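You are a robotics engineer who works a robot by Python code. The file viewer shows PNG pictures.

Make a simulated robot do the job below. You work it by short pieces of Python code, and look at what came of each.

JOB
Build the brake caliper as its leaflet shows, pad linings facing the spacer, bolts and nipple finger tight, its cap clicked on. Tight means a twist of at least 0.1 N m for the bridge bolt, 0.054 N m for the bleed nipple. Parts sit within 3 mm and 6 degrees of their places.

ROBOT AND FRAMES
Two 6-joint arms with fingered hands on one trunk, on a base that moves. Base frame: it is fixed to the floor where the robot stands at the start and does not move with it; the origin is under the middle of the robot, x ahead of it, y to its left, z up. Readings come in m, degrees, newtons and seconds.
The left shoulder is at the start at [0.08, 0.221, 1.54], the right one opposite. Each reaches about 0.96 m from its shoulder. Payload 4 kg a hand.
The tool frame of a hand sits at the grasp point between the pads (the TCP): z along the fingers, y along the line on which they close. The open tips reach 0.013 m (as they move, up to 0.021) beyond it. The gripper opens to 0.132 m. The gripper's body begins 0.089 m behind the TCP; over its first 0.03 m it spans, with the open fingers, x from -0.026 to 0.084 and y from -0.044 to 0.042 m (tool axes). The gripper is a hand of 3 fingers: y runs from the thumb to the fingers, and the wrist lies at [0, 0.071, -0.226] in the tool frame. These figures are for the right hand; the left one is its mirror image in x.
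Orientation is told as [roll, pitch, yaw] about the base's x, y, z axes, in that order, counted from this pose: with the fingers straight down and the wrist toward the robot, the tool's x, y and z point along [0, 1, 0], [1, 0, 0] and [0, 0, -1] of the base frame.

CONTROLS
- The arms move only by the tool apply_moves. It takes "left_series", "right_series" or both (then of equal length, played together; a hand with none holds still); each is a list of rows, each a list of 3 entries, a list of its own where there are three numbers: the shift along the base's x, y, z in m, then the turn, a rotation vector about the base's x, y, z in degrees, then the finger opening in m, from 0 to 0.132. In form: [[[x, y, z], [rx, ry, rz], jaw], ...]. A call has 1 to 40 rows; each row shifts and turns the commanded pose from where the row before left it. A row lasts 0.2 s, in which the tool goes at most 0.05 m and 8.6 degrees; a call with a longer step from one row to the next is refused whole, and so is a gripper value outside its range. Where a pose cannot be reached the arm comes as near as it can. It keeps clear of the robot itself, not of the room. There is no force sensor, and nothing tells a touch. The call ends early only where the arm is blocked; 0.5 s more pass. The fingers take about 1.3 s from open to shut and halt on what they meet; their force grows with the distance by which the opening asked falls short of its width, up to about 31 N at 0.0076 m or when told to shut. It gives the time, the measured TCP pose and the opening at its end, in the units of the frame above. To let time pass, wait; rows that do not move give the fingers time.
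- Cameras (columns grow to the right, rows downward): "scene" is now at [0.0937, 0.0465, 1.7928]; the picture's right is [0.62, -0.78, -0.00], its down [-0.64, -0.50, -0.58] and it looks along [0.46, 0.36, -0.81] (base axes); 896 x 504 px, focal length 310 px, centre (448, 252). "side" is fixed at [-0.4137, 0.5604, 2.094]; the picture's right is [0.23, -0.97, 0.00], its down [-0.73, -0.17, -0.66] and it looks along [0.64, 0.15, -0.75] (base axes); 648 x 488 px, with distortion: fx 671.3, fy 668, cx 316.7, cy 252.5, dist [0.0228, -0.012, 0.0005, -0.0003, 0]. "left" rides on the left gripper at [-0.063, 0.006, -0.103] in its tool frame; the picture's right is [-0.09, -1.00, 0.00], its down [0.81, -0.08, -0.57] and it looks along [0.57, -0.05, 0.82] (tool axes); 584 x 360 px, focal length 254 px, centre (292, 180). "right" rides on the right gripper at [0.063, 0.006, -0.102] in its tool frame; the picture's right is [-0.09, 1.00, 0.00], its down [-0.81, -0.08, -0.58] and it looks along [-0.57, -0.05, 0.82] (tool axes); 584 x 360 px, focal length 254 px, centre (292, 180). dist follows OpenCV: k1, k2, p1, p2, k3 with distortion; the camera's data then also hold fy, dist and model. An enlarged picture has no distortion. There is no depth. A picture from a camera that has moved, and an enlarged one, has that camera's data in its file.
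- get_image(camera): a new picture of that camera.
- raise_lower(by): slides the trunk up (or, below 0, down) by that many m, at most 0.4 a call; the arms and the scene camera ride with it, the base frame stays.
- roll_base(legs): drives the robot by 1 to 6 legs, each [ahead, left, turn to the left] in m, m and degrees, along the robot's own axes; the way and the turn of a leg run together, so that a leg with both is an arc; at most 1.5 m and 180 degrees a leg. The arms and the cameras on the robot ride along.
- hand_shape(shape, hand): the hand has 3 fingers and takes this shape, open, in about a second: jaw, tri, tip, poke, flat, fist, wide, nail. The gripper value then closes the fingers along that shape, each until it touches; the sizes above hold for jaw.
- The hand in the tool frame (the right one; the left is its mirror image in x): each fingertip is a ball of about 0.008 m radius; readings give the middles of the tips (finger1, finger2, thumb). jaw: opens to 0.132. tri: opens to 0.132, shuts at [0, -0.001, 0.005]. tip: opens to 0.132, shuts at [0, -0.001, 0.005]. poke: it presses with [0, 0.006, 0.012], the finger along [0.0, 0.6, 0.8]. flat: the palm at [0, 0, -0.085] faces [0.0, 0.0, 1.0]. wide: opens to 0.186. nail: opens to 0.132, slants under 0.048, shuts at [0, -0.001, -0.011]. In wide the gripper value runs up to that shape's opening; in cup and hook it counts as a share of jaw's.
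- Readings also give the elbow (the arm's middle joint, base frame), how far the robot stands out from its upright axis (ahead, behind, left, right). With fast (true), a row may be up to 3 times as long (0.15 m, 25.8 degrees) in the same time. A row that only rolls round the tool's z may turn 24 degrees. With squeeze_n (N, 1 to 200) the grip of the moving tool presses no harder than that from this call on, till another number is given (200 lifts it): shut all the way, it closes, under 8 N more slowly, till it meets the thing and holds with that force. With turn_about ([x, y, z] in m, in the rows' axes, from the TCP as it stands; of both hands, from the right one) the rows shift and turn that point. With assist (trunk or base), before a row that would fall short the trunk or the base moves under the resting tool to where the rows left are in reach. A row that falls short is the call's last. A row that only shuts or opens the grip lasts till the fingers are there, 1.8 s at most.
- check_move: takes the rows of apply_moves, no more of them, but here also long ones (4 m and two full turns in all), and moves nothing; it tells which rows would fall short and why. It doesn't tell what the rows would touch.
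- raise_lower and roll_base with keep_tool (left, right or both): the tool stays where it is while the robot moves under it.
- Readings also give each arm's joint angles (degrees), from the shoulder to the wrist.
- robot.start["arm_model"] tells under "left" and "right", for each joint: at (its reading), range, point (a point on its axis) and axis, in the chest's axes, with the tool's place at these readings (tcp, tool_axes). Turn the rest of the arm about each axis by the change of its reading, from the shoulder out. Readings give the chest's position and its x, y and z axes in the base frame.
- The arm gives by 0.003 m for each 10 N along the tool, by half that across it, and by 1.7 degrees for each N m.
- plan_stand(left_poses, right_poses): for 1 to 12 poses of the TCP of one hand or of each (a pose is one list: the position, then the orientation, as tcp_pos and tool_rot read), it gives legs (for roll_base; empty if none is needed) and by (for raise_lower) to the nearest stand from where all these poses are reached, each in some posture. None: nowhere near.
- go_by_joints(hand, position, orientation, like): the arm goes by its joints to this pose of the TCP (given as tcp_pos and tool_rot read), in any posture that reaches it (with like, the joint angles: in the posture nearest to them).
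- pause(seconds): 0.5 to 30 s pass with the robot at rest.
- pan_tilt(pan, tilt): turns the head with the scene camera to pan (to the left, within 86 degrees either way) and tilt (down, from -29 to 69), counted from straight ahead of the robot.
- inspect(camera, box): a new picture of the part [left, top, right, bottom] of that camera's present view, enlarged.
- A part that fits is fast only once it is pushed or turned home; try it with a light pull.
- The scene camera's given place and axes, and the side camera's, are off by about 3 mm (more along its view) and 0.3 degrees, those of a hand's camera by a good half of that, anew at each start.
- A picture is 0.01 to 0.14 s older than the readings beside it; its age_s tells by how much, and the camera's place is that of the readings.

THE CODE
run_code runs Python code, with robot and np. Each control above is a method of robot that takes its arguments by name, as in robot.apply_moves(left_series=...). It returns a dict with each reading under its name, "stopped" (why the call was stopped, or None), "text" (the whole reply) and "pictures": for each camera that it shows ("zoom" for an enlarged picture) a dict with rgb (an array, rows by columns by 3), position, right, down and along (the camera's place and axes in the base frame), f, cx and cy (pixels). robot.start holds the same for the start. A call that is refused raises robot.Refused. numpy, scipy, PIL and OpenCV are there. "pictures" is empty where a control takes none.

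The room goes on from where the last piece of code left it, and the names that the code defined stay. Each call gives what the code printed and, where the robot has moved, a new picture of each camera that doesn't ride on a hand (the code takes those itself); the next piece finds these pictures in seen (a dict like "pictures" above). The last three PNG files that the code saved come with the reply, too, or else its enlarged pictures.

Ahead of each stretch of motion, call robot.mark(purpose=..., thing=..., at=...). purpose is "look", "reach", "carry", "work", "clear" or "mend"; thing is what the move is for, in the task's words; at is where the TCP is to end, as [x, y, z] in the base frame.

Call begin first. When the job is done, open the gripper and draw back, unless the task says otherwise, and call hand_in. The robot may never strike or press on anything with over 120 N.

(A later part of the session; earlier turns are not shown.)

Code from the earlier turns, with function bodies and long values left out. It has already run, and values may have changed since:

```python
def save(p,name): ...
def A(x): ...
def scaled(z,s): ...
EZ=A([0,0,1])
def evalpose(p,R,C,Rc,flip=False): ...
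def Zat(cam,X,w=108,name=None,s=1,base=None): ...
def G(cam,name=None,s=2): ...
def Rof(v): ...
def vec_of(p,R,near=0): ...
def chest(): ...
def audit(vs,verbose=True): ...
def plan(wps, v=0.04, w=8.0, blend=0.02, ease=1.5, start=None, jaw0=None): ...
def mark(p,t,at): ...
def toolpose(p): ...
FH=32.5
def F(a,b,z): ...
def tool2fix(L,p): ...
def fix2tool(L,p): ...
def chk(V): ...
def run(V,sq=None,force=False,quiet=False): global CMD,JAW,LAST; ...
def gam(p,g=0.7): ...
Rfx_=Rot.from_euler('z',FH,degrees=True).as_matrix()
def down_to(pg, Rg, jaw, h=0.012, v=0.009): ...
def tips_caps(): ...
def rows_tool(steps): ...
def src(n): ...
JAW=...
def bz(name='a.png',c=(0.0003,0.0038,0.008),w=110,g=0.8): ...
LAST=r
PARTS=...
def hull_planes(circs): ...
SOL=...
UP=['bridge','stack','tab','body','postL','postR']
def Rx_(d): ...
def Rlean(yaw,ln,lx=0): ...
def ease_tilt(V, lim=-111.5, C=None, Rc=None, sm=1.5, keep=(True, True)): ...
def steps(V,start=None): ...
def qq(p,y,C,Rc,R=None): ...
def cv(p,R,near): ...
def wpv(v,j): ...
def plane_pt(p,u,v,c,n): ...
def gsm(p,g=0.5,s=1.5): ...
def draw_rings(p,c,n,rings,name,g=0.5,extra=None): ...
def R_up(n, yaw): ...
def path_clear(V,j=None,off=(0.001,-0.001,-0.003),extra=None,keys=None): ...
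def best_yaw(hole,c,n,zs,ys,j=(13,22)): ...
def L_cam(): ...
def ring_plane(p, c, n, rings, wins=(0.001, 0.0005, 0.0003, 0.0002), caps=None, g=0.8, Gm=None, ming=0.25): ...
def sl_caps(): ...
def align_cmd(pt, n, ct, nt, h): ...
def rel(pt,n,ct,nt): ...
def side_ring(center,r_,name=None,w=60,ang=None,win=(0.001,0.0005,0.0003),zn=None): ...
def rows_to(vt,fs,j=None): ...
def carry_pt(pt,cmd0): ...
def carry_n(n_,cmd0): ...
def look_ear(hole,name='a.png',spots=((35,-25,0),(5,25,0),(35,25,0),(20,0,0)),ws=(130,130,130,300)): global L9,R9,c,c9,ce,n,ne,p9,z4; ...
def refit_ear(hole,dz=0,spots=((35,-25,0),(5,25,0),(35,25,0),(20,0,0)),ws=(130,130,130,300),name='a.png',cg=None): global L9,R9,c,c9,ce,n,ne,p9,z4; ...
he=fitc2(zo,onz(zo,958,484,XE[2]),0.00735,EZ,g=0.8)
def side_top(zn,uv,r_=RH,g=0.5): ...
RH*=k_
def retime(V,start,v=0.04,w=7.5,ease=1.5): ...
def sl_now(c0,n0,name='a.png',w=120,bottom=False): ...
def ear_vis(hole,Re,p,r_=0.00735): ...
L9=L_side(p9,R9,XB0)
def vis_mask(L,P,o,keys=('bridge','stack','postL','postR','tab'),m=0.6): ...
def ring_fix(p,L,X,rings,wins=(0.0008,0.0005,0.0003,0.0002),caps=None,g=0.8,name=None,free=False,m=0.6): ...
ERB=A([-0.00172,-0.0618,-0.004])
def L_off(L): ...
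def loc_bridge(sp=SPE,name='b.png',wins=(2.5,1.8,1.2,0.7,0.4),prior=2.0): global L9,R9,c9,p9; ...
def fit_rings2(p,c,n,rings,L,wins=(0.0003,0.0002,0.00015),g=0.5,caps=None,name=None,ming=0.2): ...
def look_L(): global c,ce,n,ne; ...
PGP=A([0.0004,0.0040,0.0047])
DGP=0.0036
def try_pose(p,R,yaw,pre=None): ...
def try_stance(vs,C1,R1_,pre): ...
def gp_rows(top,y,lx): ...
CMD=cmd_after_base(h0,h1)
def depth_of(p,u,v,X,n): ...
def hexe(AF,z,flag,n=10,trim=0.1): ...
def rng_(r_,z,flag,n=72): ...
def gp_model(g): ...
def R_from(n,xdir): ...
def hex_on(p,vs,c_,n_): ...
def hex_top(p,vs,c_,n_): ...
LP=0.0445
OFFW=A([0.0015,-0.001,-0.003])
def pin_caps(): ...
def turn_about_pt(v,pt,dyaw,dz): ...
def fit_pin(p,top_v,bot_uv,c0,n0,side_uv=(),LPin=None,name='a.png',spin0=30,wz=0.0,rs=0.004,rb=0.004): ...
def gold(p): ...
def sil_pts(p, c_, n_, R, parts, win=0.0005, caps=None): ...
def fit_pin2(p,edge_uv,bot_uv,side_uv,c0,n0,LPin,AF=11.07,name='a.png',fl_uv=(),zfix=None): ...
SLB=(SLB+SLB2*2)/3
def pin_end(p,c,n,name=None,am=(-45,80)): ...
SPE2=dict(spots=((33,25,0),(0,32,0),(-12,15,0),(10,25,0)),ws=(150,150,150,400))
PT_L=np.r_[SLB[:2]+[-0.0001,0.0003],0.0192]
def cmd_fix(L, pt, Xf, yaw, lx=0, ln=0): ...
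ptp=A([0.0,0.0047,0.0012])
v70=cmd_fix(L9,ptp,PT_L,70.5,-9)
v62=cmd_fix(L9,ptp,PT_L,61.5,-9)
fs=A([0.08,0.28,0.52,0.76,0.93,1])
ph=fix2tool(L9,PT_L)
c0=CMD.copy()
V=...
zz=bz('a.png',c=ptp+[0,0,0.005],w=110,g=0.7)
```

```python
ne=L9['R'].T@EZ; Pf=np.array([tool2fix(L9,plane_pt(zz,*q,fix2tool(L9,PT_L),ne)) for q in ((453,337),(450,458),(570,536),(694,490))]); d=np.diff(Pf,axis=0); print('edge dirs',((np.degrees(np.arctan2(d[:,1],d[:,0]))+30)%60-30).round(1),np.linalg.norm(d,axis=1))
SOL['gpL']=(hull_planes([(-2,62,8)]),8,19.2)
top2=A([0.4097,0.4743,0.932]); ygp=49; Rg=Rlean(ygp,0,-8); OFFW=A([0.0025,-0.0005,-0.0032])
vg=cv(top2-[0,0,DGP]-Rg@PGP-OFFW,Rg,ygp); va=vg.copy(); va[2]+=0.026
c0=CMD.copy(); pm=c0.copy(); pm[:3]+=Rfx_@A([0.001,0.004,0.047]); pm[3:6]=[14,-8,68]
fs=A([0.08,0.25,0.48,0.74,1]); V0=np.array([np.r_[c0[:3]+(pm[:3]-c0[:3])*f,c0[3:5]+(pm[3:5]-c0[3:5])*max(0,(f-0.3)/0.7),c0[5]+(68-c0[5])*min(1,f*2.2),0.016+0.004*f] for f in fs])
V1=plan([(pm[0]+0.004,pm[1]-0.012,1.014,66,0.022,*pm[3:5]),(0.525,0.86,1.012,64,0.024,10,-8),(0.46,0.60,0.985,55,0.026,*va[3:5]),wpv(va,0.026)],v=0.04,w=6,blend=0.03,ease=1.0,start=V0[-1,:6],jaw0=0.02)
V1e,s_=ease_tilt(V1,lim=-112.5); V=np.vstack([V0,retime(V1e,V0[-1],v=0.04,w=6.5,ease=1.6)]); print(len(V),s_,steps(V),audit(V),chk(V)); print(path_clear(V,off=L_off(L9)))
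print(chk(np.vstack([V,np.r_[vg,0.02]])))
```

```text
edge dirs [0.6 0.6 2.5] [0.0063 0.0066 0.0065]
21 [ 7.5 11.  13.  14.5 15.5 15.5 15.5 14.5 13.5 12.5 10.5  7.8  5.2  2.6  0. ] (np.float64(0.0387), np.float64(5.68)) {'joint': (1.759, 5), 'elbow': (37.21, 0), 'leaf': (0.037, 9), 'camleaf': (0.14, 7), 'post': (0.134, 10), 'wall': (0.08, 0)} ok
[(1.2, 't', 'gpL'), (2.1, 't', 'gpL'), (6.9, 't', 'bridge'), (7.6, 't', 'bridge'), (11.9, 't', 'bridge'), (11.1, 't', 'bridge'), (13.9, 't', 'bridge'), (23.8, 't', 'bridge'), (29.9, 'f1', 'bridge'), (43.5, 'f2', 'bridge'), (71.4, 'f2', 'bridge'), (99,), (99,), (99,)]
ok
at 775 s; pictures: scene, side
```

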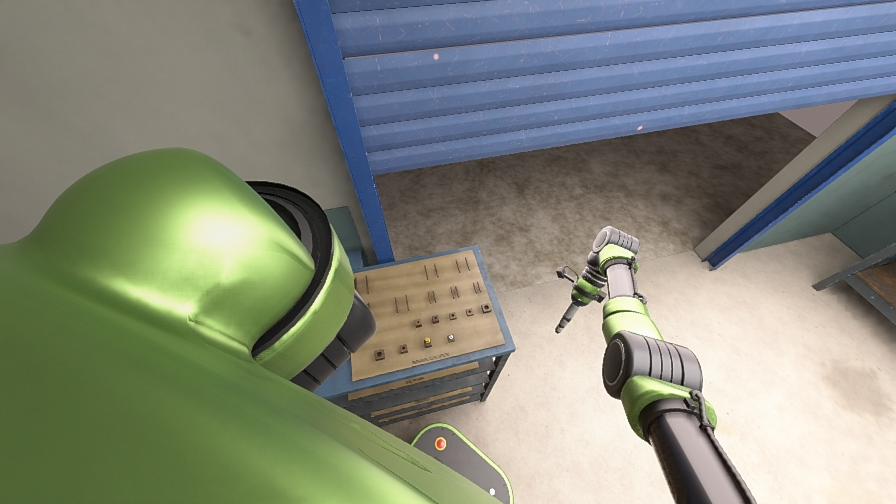

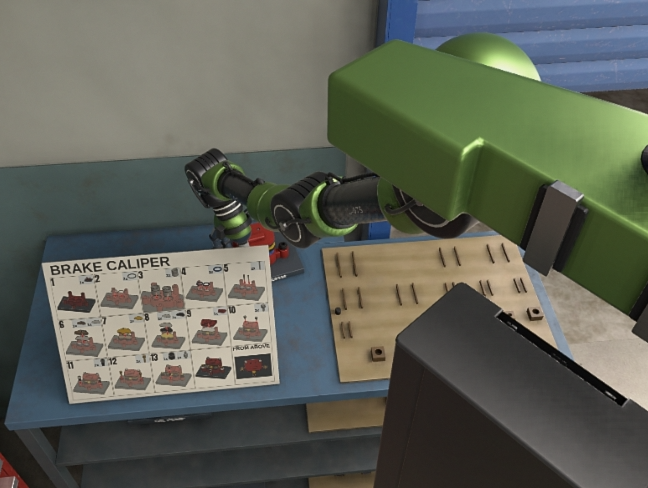

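```python
V[:5,6]=0.020
mark('reach','guide pin',vg); r=run(V,sq=4)
b=G('left'); pT,RT=toolpose(b); up=RT.T@EZ; ct=RT.T@(top2-pT); print(ct*1000,up)
z1=bz('a.png',c=ct+[0,0,0.008],w=110,g=0.9); b_gp2=b
zn2=scaled(Zat('left',np.r_[PARTS['nip'],0.903],98,None,1,base=b),2); save(gam(zn2,0.8),'b.png')
```

```text
t 780.9 stop None | tcp [0.4083 0.4688 0.9571] tilt [ 6.34 -5.05] yaw 49.32 | meas-cmd mm [ 3.8 -2.3 -4.6] [0.3  0.19 0.32] | open 0.024 trunk 1.5783
[ 1.8344  1.9661 25.1897] [ 0.0052  0.1438 -0.9896]
at 781 s; pictures: scene, side, a.png, b.png
```

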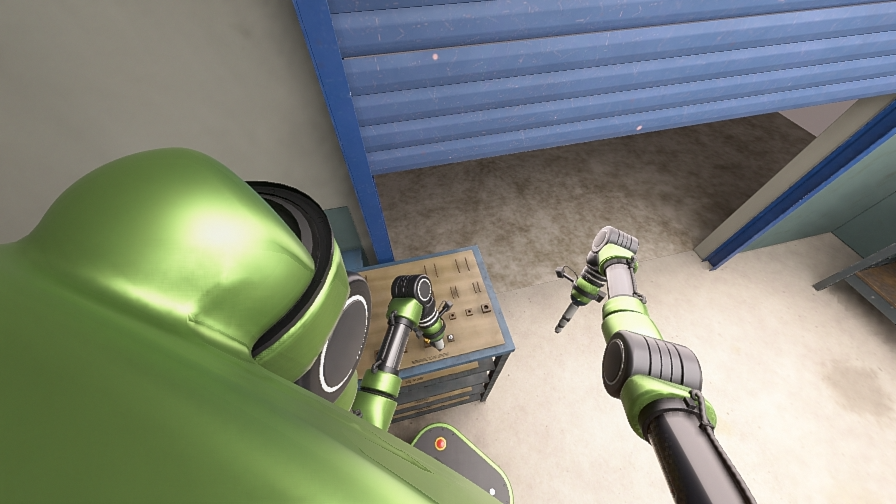

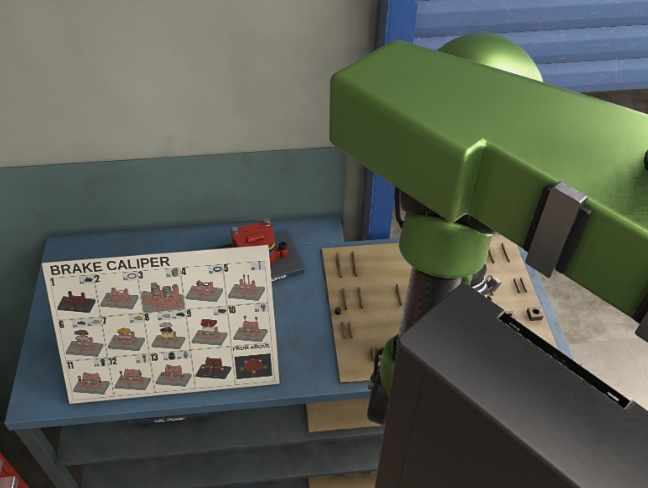

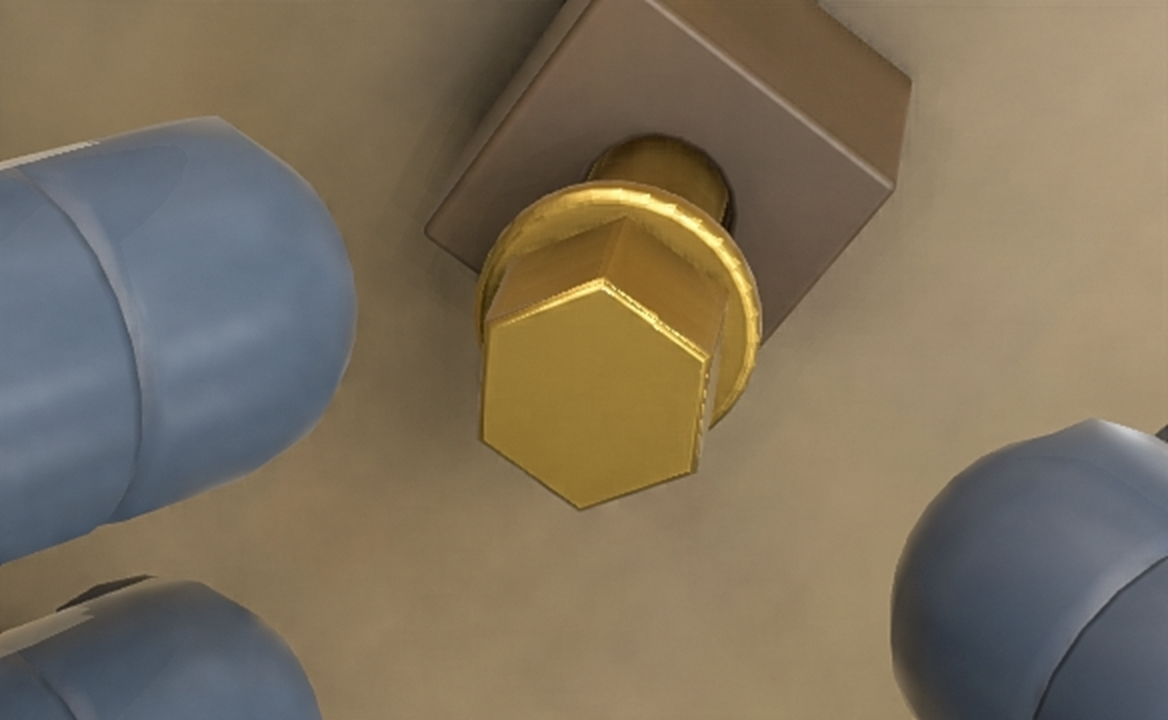

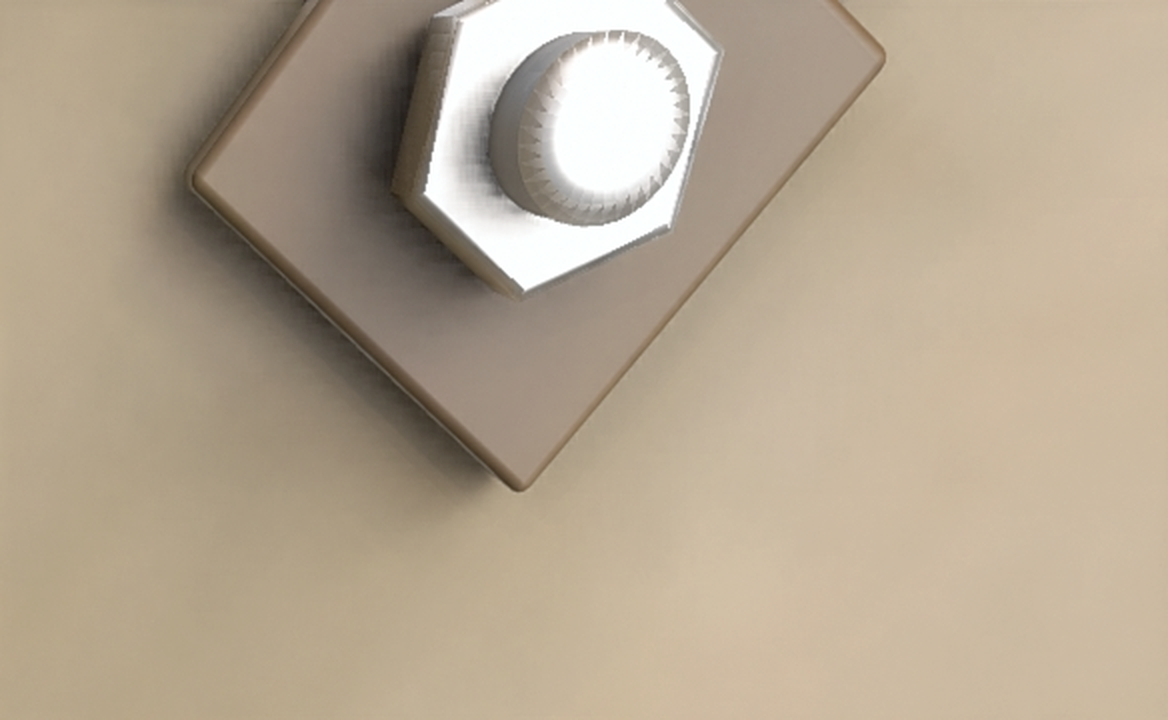

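```python
vs=[(602,288),(703,358),(693,468),(581,506),(484,436),(490,325)]
cc,R_,P=hex_on(z1,vs,ct,up); c1=hex_top(z1,vs,ct,up); print(cc*1000,R_*1000,c1*1000,(pT+RT@cc).round(4))
ctop=(cc*2+c1)/3; ptop=PGP+up*DGP
d=Rof(CMD)@(ctop-ptop); V=down_to(CMD[:3]+d+[0,0,0.0003],Rof(CMD),0.018,h=0.013,v=0.010); print(len(V),d*1000)
r=run(V,sq=4); b=G('left'); pT,RT=toolpose(b); up=RT.T@EZ; z2=bz('a.png',c=ptop+[0,0,0.008],w=110,g=0.9)
```

```text
[ 0.1489  1.7876 25.155 ] 6.428305910488207 [-0.2286  1.8127 24.3913] [0.4109 0.4731 0.932 ]
4 [  0.6999   0.2023 -23.9105]
t 782.2 stop None | tcp [0.4079 0.4702 0.9345] tilt [ 6.41 -5.12] yaw 49.32 | meas-cmd mm [ 2.7 -1.1 -3.6] [0.38 0.13 0.32] | open 0.0163 trunk 1.5783
at 782 s; pictures: scene, side, a.png
```

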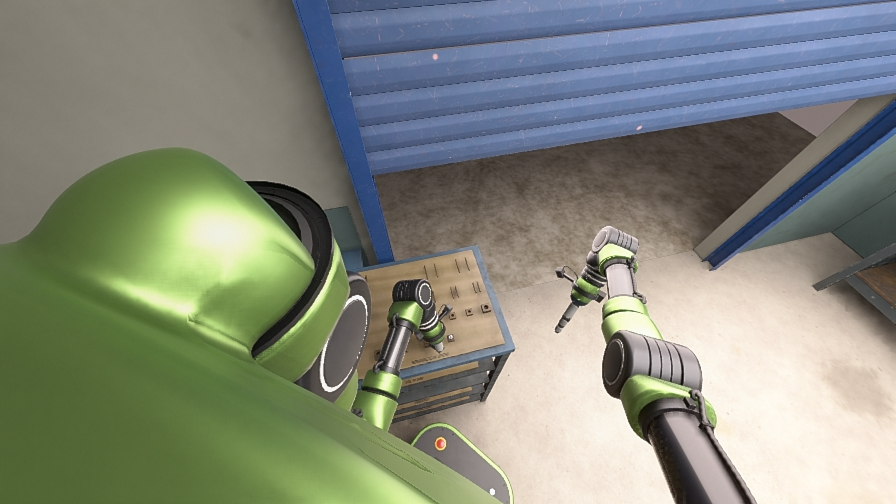

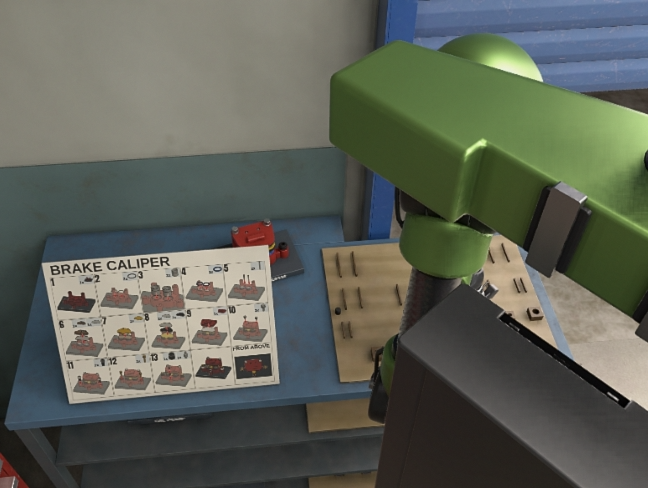

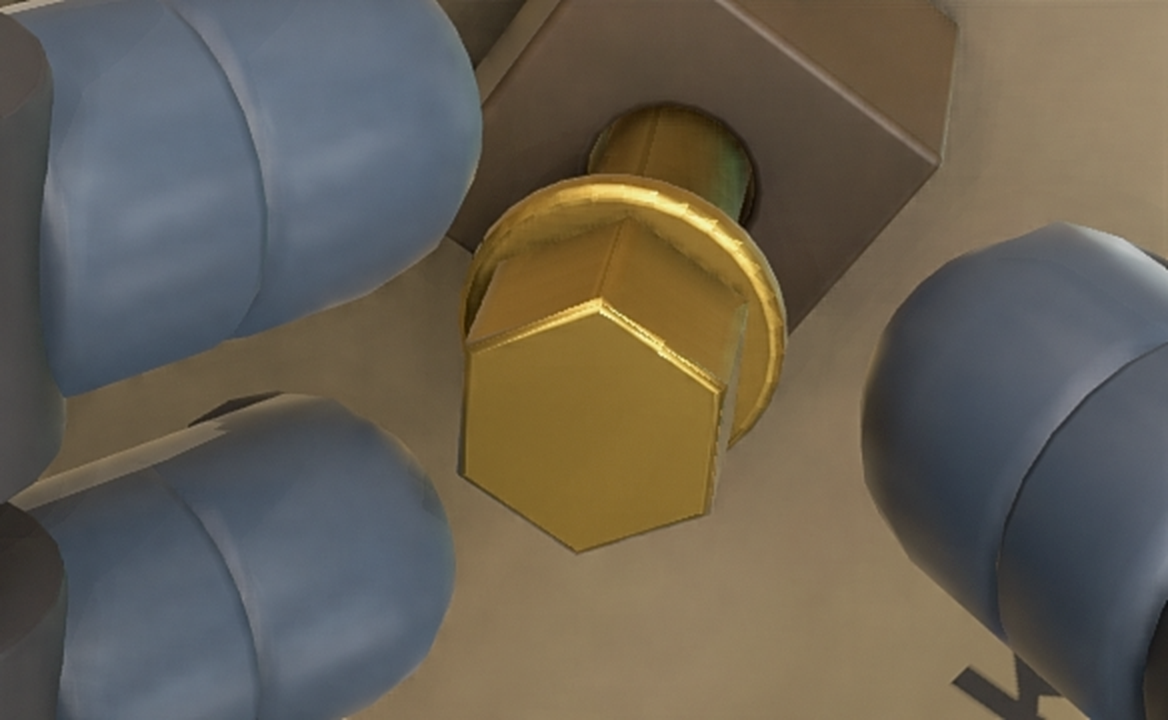

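```python
vs2=[(600,311),(717,394),(703,511),(577,548),(464,471),(474,354)]
cc,R_,P=hex_on(z2,vs2,RT.T@(top2-pT),up); c1=hex_top(z2,vs2,cc,up); print(cc*1000,R_*1000,c1*1000)
e=((cc+c1)/2-A([0.0002,0.0045,-0.0002]))*1000; print(e)
V=rows_tool([(e[0]*0.7,e[1]*0.7,e[2]*0.7,0.013),(*e,0.007),(*e,0.001)])
r=run(V,sq=4); print(LAST['left_fingertips'])
z3=bz('a.png',c=ptop+[0,0,0.008],w=110,g=0.9)
```

```text
[0.2823 4.1035 2.1812] 6.366569391266151 [0.5159 4.0965 2.5683]
[ 0.1991 -0.4     2.5748]
t 783.8 stop None | tcp [0.4089 0.47   0.9322] tilt [ 6.41 -5.12] yaw 49.32 | meas-cmd mm [ 3.9 -1.4 -3.3] [0.38 0.13 0.32] | open 0.0069 trunk 1.5783
[[-0.0114, 0.0095, 0.0053], [0.0123, 0.0107, 0.0048], [-0.0005, -0.011, 0.0021]]
at 784 s; pictures: scene, side, a.png
```

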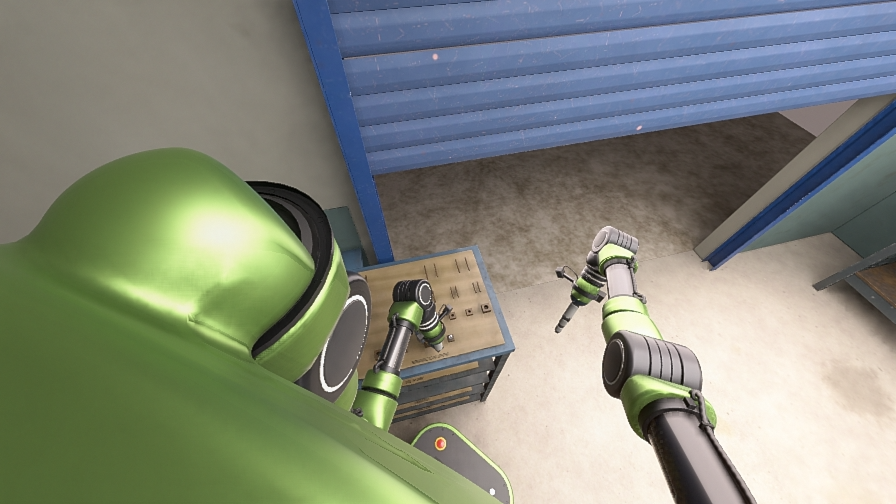

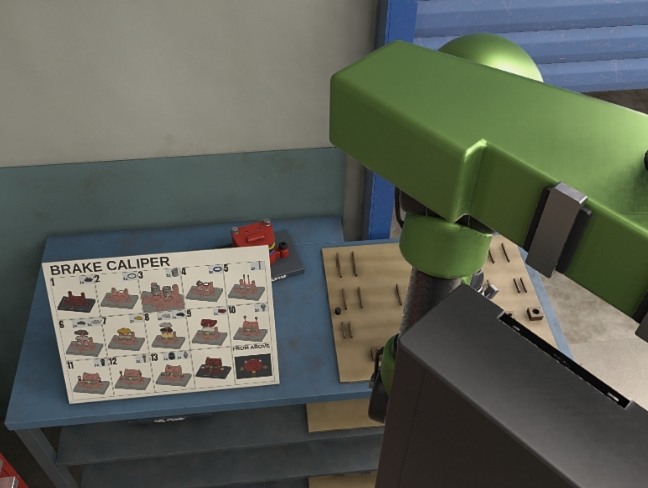

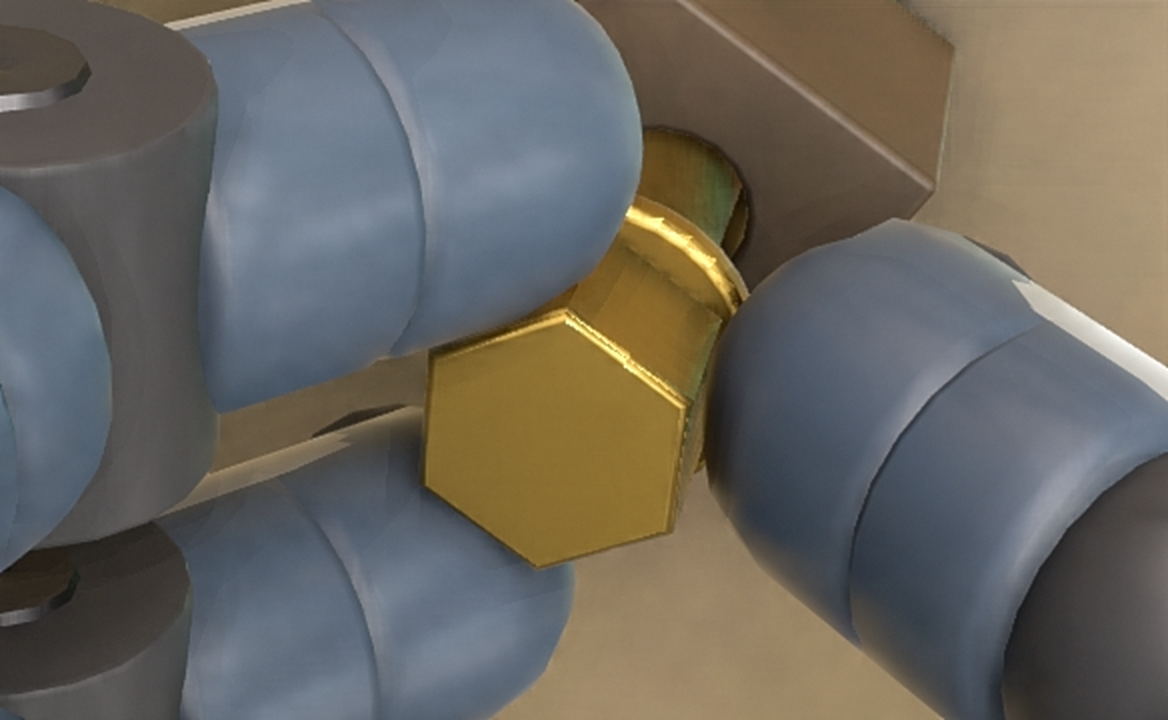

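```python
import re
vs3=[(567,320),(683,407),(668,530),(540,565),(427,484),(434,360)]
c=hex_top(z3,vs3,ptop,up); n=up.copy(); print(c*1000,n)
SRB=np.r_[ERB[:2],0.008]; print(F(*SRB))
# expect the pin to straighten somewhat in the grip, as the first did
n_exp=A([0,np.sin(np.radians(4.5))*np.sign(n[1]),-np.cos(np.radians(4.5))]); print(n_exp)
for yR in (-20,-12,-6,2.5,10):
    Re=R_up(n_exp,yR); out=[]
    for h in (0.012,0.0025,-0.020,-0.0315):
        v=cv(F(*SRB)+[0,0,h]-Re@(c-n_exp*LP)-OFFW,Re,yR)
        out.append((path_clear(np.array([np.r_[v,0.003]]),3,off=OFFW,keys=UP),qq(v[:3]+OFFW,0,*chest(),Re)))
    print(yR,out)
```

```text
[-0.9011  5.6955 -1.1276] [ 0.0042  0.1433 -0.9897]
[0.5826 0.8776 0.9369]
[ 0.      0.0785 -0.9969]
-20 [([(6.6, 't', 'bridge')], (59, -107, 105)), ([(0.5, 't', 'bridge')], (57, -106, 103)), ([(-4.9, 'tm', 'bridge')], (51, -102, 98)), ([(-5.1, 'tm', 'stack')], (48, -99, 97))]
-12 [([(7.7, 't', 'bridge')], (57, -110, 105)), ([(2.3, 't', 'bridge')], (55, -109, 103)), ([(-1.0, 'td', 'bridge')], (49, -104, 98)), ([(-1.2, 'tm', 'stack')], (46, -102, 97))]
-6 [([(7.9, 'f2', 'bridge')], (56, -112, 104)), ([(2.0, 'f2', 'bridge')], (54, -111, 102)), ([(1.9, 'td', 'bridge')], (48, -106, 98)), ([(1.7, 'td', 'stack')], (44, -104, 97))]
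2.5 [([(7.0, 'f2', 'bridge')], (54, -115, 103)), ([(0.5, 'f2', 'bridge')], (52, -113, 101)), ([(1.1, 'f2', 'bridge')], (46, -109, 98)), ([(3.5, 'f2', 'stack')], (42, -106, 96))]
10 [([(6.3, 'f2', 'bridge')], (53, -117, 102)), ([(-0.6, 'f2', 'bridge')], (51, -115, 100)), ([(-0.4, 'f2', 'bridge')], (45, -110, 97)), ([(0.7, 'd', 'bridge')], (41, -108, 96))]
at 784 s; pictures: none, as the robot has not moved
```

```python
yR=-6; Re=R_up(n_exp,yR); c0=CMD.copy()
vm=cv(F(*SRB)+[0,0,0.013]-Re@(c-n_exp*LP)-OFFW,Re,yR); vm[:3]+=Rfx_@A([0,-0.002,0]); print(vm)
V0=np.array([np.r_[turn_about_pt(c0,c,dy,z_),JAW] for z_,dy in ((0.003,-0.5),(0.010,-2),(0.020,-4.5))])
pre=vm[:3]+Rfx_@A([0,-0.045,0.006])
V1=plan([(c0[0]+0.012,c0[1]+0.012,0.975,41,JAW,*c0[3:5]),(0.55,0.70,1.0,8,JAW,*vm[3:5]),(*pre,yR+1,JAW,*vm[3:5]),wpv(vm,JAW)],v=0.03,w=5,blend=0.02,ease=2.5,start=V0[-1,:6])
V1e,s_=ease_tilt(V1,lim=-113); V=np.vstack([V0,retime(V1e,V0[-1],v=0.03,w=5,ease=2.0)]); print(len(V),s_,steps(V),audit(V),chk(V))
print(path_clear(V,5,off=OFFW,extra=pin_caps())); print(V.round(3))
```

```text
[ 0.5757  0.8778  0.996  -0.4704 -4.4753 -6.    ]
22 [ 0.5  5.5 10.5 14.  17.  19.5 21.  22.5 23.  23.5 23.  21.5 19.5 16.5 13.   9.4  6.   2.5] (np.float64(0.0298), np.float64(4.95)) {'joint': (2.075, 12), 'elbow': (61.717, 21), 'leaf': (0.102, 20), 'camleaf': (0.154, 21), 'post': (0.062, 17), 'wall': (0.035, 21)} ok
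[(99,), (99,), (99,), (82.8, 'pin', 'slR'), (58.9, 'pin', 'slR'), (36.7, 'pin', 'slR'), (16.7, 'pin', 'slR'), (12.3, 't', 'bridge'), (10.1, 't', 'bridge')]
[[  0.405   0.471   0.938   5.992  -5.301  48.5     0.001]
 [  0.405   0.472   0.945   5.851  -5.456  47.      0.001]
 [  0.405   0.472   0.955   5.607  -5.706  44.5     0.001]
 [  0.408   0.475   0.961   5.664  -6.011  43.462   0.001]
 [  0.415   0.483   0.969   5.415  -9.128  41.385   0.001]
 [  0.426   0.499   0.976   5.148 -13.173  38.329   0.001]
 [  0.44    0.52    0.979   5.119 -16.856  34.867   0.001]
 [  0.455   0.545   0.982   5.525 -19.994  31.081   0.001]
 [  0.471   0.571   0.985   6.196 -22.578  27.314   0.001]
 [  0.486   0.596   0.988   6.926 -24.402  23.601   0.001]
 [  0.502   0.621   0.991   7.589 -25.508  19.922   0.001]
 [  0.517   0.646   0.994   8.145 -26.229  16.256   0.001]
 [  0.532   0.672   0.997   8.469 -26.297  12.597   0.001]
 [  0.547   0.697   0.999   8.754 -26.03    9.127   0.001]
 [  0.559   0.725   1.      8.979 -24.86    6.177   0.001]
 [  0.569   0.753   1.001   8.97  -22.993   3.557   0.001]
 [  0.579   0.781   1.001   8.458 -20.587   0.921   0.001]
 [  0.589   0.809   1.002   7.332 -17.539  -1.738   0.001]
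 [  0.593   0.837   1.001   5.839 -14.229  -4.082   0.001]
 [  0.584   0.864   0.998   3.854 -10.53   -5.436   0.001]
 [  0.577   0.875   0.996   1.774  -7.466  -5.833   0.001]
 [  0.576   0.878   0.996   1.047  -6.464  -5.933   0.001]]
at 784 s; pictures: scene, side
```

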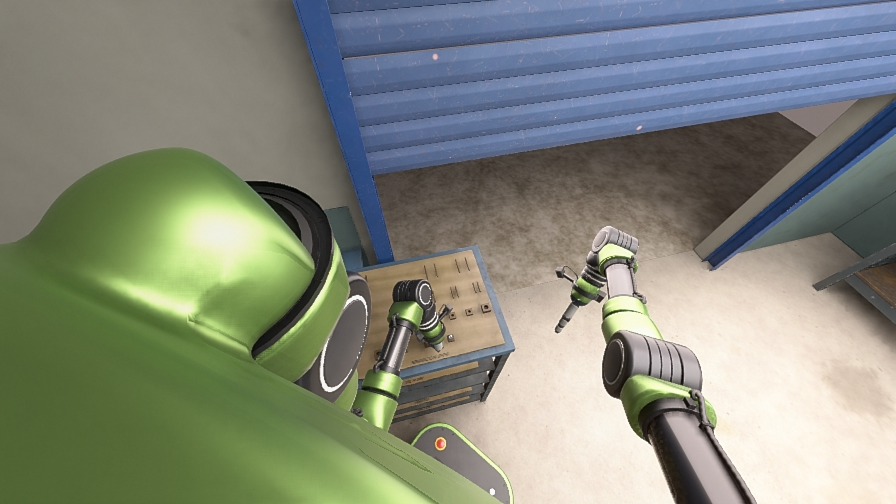

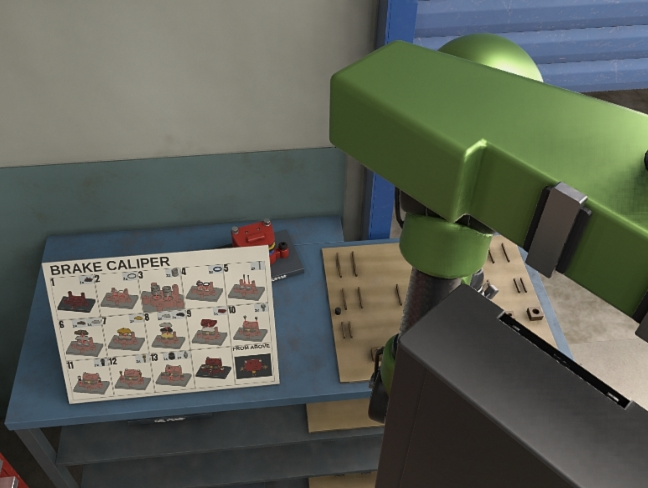

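```python
C_,Rc_=chest()
for xy in ((0.43,0.52),(0.44,0.60),(0.48,0.60),(0.47,0.68),(0.52,0.68),(0.50,0.76),(0.55,0.76),(0.58,0.82)):
    print(xy,[[round(evalpose(np.r_[xy,z_],R_up(n,y),C_,Rc_)[0][5]) for y in (-6,15,35,49,60)] for z_ in (0.955,0.985)])
```

```text
(0.43, 0.52) [[-125, -124, -119, -114, -110], [-130, -129, -124, -119, -114]]
(0.44, 0.6) [[-124, -126, -124, -120, -117], [-129, -131, -129, -125, -121]]
(0.48, 0.6) [[-124, -126, -124, -120, -116], [-129, -131, -128, -125, -121]]
(0.47, 0.68) [[-121, -125, -125, -123, -121], [-126, -130, -130, -128, -126]]
(0.52, 0.68) [[-121, -125, -124, -122, -119], [-126, -130, -129, -127, -124]]
(0.5, 0.76) [[-117, -122, -124, -123, -121], [-122, -127, -129, -128, -126]]
(0.55, 0.76) [[-116, -121, -122, -121, -118], [-121, -126, -127, -126, -123]]
(0.58, 0.82) [[-111, -115, -117, -116, -115], [-116, -121, -122, -122, -120]]
at 784 s; pictures: none, as the robot has not moved
```

```python
V1=plan([(c0[0]+0.014,c0[1]+0.014,0.968,41,JAW,*c0[3:5]),(0.56,0.73,0.975,4,JAW,*vm[3:5]),(*(pre-[0,0,0.003]),yR+0.5,JAW,*vm[3:5]),wpv(vm,JAW)],v=0.03,w=5,blend=0.02,ease=2.5,start=V0[-1,:6])
V1e,s_=ease_tilt(V1,lim=-113.5); V=np.vstack([V0,retime(V1e,V0[-1],v=0.03,w=5,ease=2.0)]); print(len(V),s_,steps(V),audit(V),chk(V))
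pc=path_clear(V,5,off=OFFW,extra=pin_caps()); print(pc); print('lowest pin end',min((v[:3]+OFFW+Rof(v)@(c-n*LP))[2] for v in V[4:]))
if chk(V)=='ok' and min(p_[0] for p_ in pc)>8:
    mark('carry','guide pin',vm[:3]-[0,0,0.045]); r=run(V,sq=4); print(LAST['left_fingertips'])
    z4=bz('a.png',c=c-n*0.018,w=140,g=0.8); G('left','b.png')
```

```text
22 [ 0.   4.5  9.  12.  15.  16.5 18.  19.  19.  18.5 17.5 16.5 15.  13.  10.   7.   4.   1. ] (np.float64(0.029), np.float64(4.82)) {'joint': (1.445, 13), 'elbow': (59.58, 21), 'leaf': (0.104, 21), 'camleaf': (0.156, 21), 'post': (0.057, 17), 'wall': (0.029, 21)} ok
[(99,), (99,), (99,), (99,), (79.2, 'f2', 'slR'), (57.7, 'pin', 'slR'), (37.1, 'pin', 'slR'), (16.8, 'pin', 'slR'), (12.6, 't', 'bridge'), (10.3, 't', 'bridge')]
lowest pin end 0.9191466285094544
t 789.2 stop None | tcp [0.5788 0.8767 0.9928] tilt [ 0.57 -5.19] yaw -5.85 | meas-cmd mm [ 3.1 -1.1 -3.2] [0.44 0.09 0.12] | open 0.0055 trunk 1.5788
[[-0.0129, 0.0092, 0.005], [0.0118, 0.01, 0.0045], [0.0005, -0.01, 0.0025]]
at 789 s; pictures: scene, side, a.png, b.png
```

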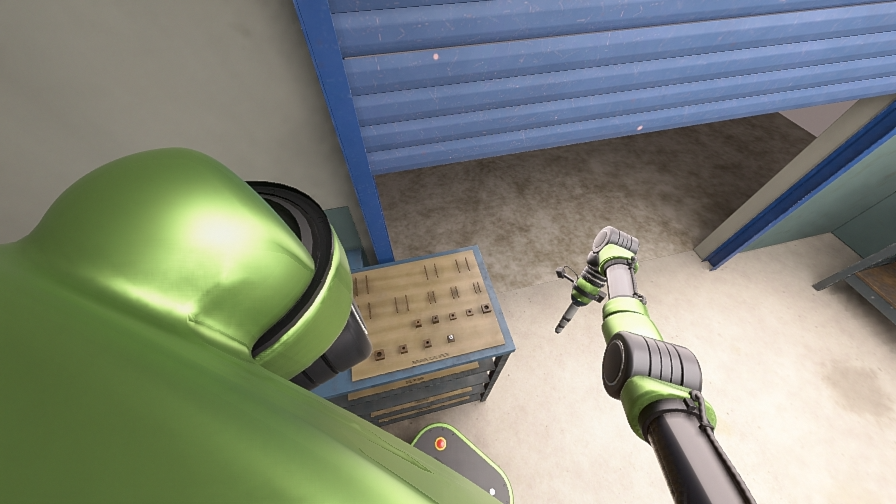

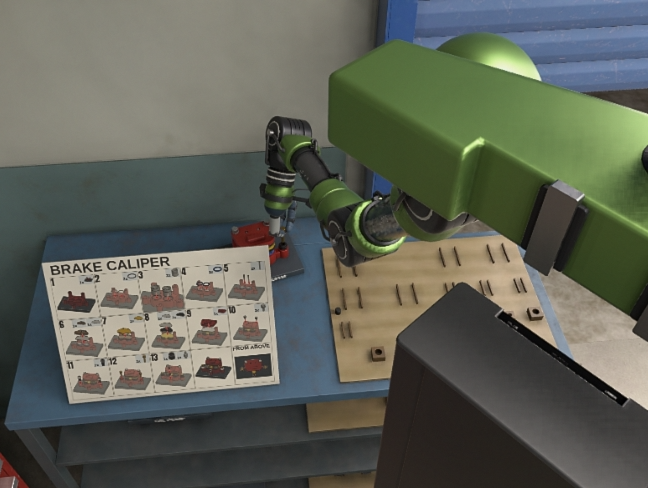

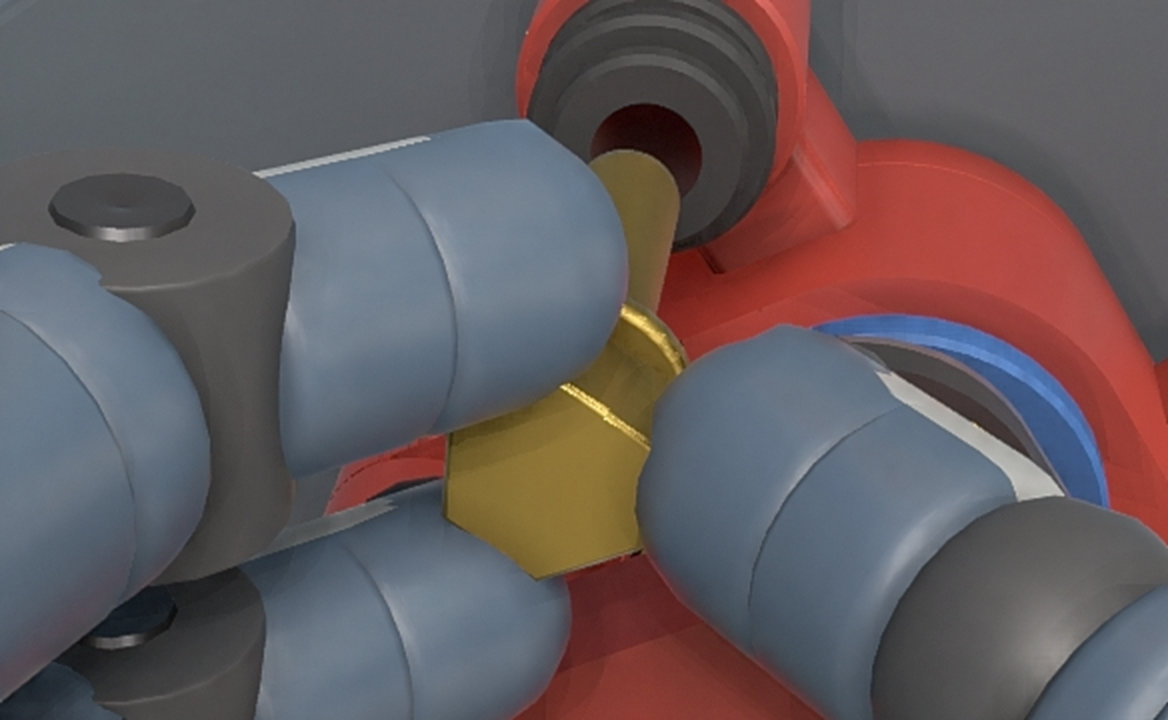

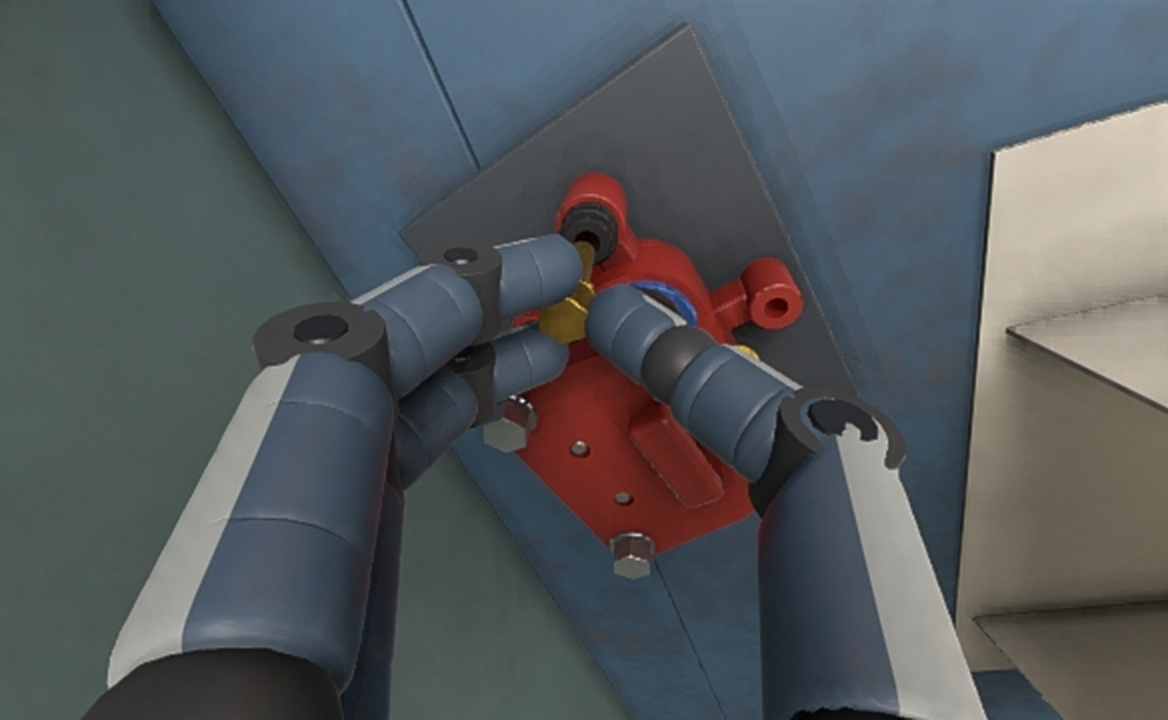

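```python
SPR=dict(spots=((35,-25,0),(5,25,0),(35,25,0),(20,0,0)),ws=(130,130,130,300))
loc_bridge(sp=SPR,wins=(3,2,1.2,0.7,0.4)); z4b=bz('a.png',c=c-n*0.018,w=105,g=0.8)
```

```text
part at [ 50.38 -35.27  14.49] a [0.6274 0.7749 0.0765] up [ 0.0166  0.0849 -0.9962] n 319 inl 251 med 0.057 g [18.8  24.15  1.88  9.97  4.45  3.53 12.  ]
tool [ -5.28 -60.63  61.79  -2.32  -4.39 -38.9 ] dfix [-0.77  0.25  0.88]
at 789 s; pictures: b.png, a.png
```

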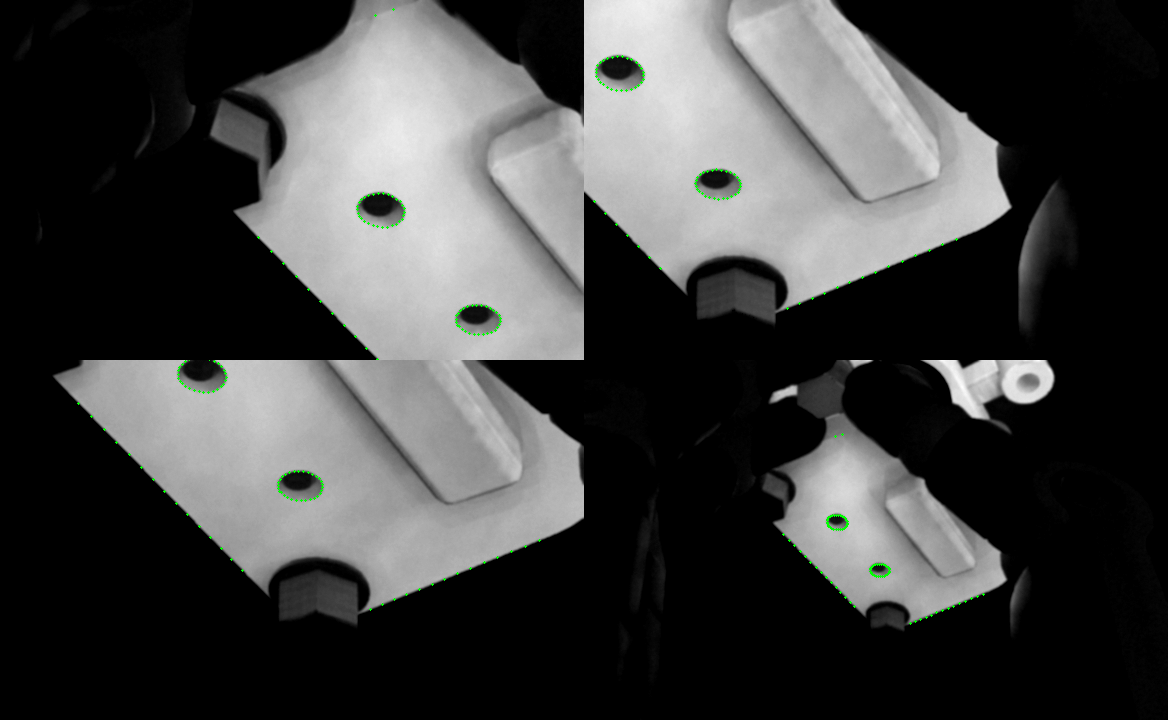

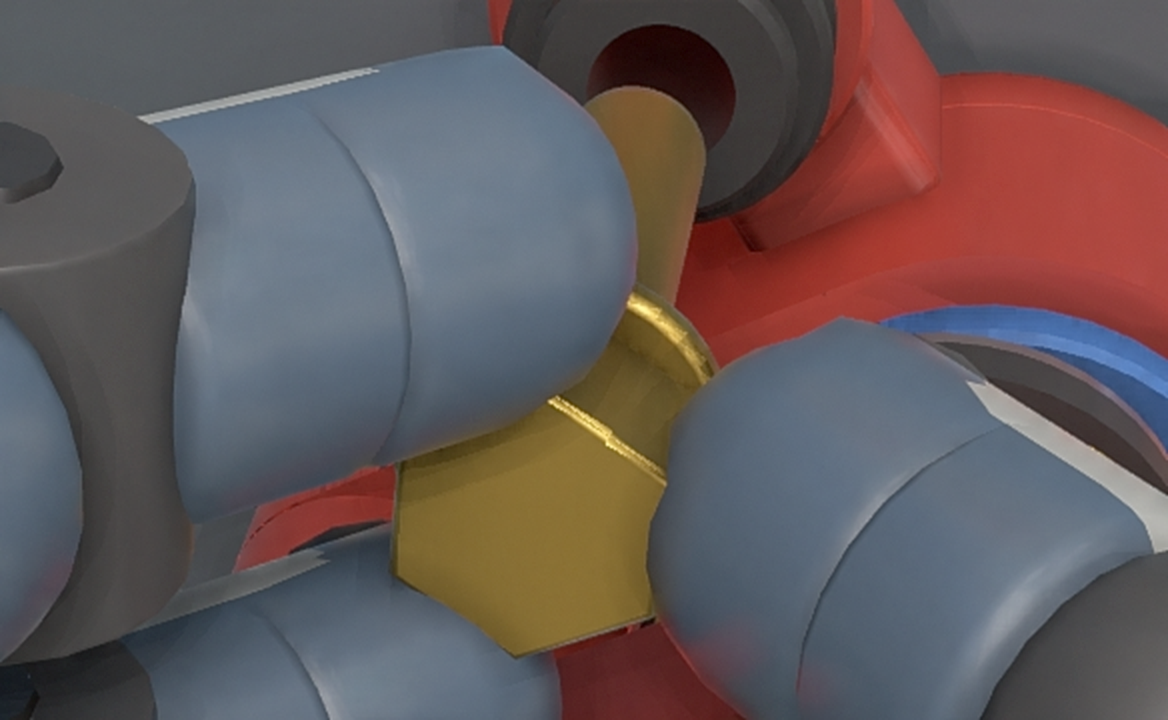

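```python
eu=[(395,470),(393,520),(391,568),(412,590),(460,622),(508,653),(530,654),(590,637),(645,621),(560,402),(610,440),(660,478)]
bu=[(590,103),(612,89),(637,86),(665,93),(690,112),(704,145)]; su=[(702,185),(690,240),(678,298)]; fu=[(645,288),(680,312),(705,340),(718,365)]
cA,nA=fit_pin2(z4b,eu,bu,su,c,n,LP,fl_uv=fu)
ne=L9['R'].T@EZ; zz=bz(None,c=fix2tool(L9,SRB),w=105)
Hf=ring_fix(zz,L9,SRB,[(RH,0),(0.0074,0)],g=0.5,caps=tips_caps()+[(cA*1000,(cA-nA*(LP-0.001))*1000,4.3)],name='b.png'); ce=fix2tool(L9,Hf); rel(cA-nA*LP,nA,ce,ne)
```

```text
L 0.0445 pin top [-2.65  5.18 -1.86] deg [-2.59  5.93] bottom [-0.63  0.58 42.35] rms 0.082 spin 32.2
ring [ -1.58 -61.73   8.  ] dr -0.0 inl 141 143
height 11.64 lateral [-1.4   0.6   0.03] tilt diff [-3.5  1.1]
at 789 s; pictures: a.png, b.png
```

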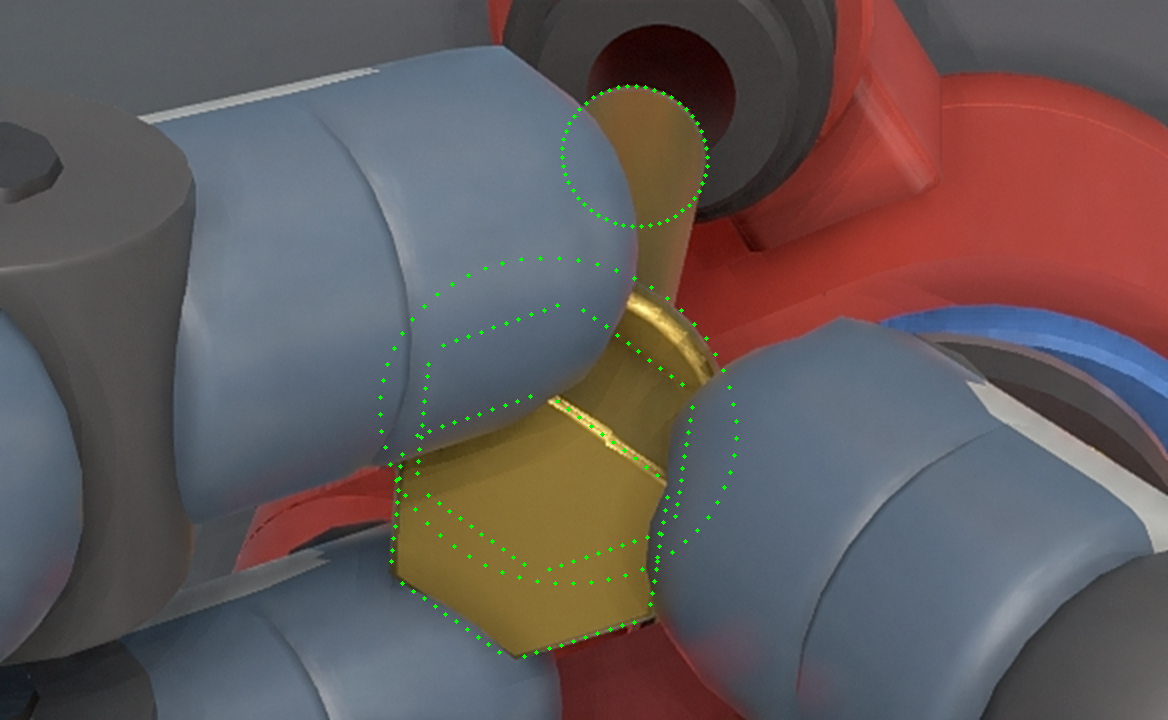

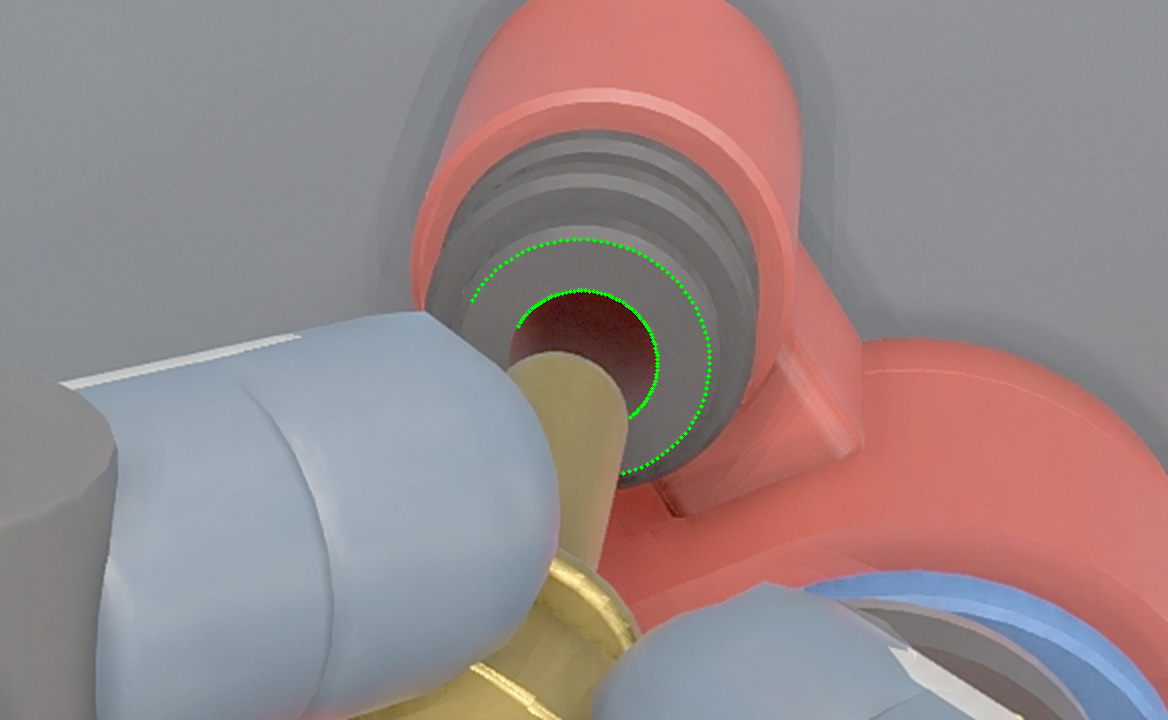

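```python
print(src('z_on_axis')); print(RH, he)
zs=scaled(Zat('side',F(*SRB)+[0,0,0.018],108,None,1),2); save(gam(zs,0.6),'a.png'); print(zs['rgb'].shape,zs['f'])
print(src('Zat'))
```

```text
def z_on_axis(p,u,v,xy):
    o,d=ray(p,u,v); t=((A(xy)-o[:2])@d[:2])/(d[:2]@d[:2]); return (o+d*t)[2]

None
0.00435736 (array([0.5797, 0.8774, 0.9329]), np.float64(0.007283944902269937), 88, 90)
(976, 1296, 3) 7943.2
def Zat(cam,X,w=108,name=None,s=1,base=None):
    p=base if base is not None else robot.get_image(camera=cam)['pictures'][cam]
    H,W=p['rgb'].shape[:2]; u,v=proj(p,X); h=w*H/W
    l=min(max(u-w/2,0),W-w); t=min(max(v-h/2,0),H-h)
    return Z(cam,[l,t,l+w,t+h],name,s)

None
at 789 s; pictures: a.png
```

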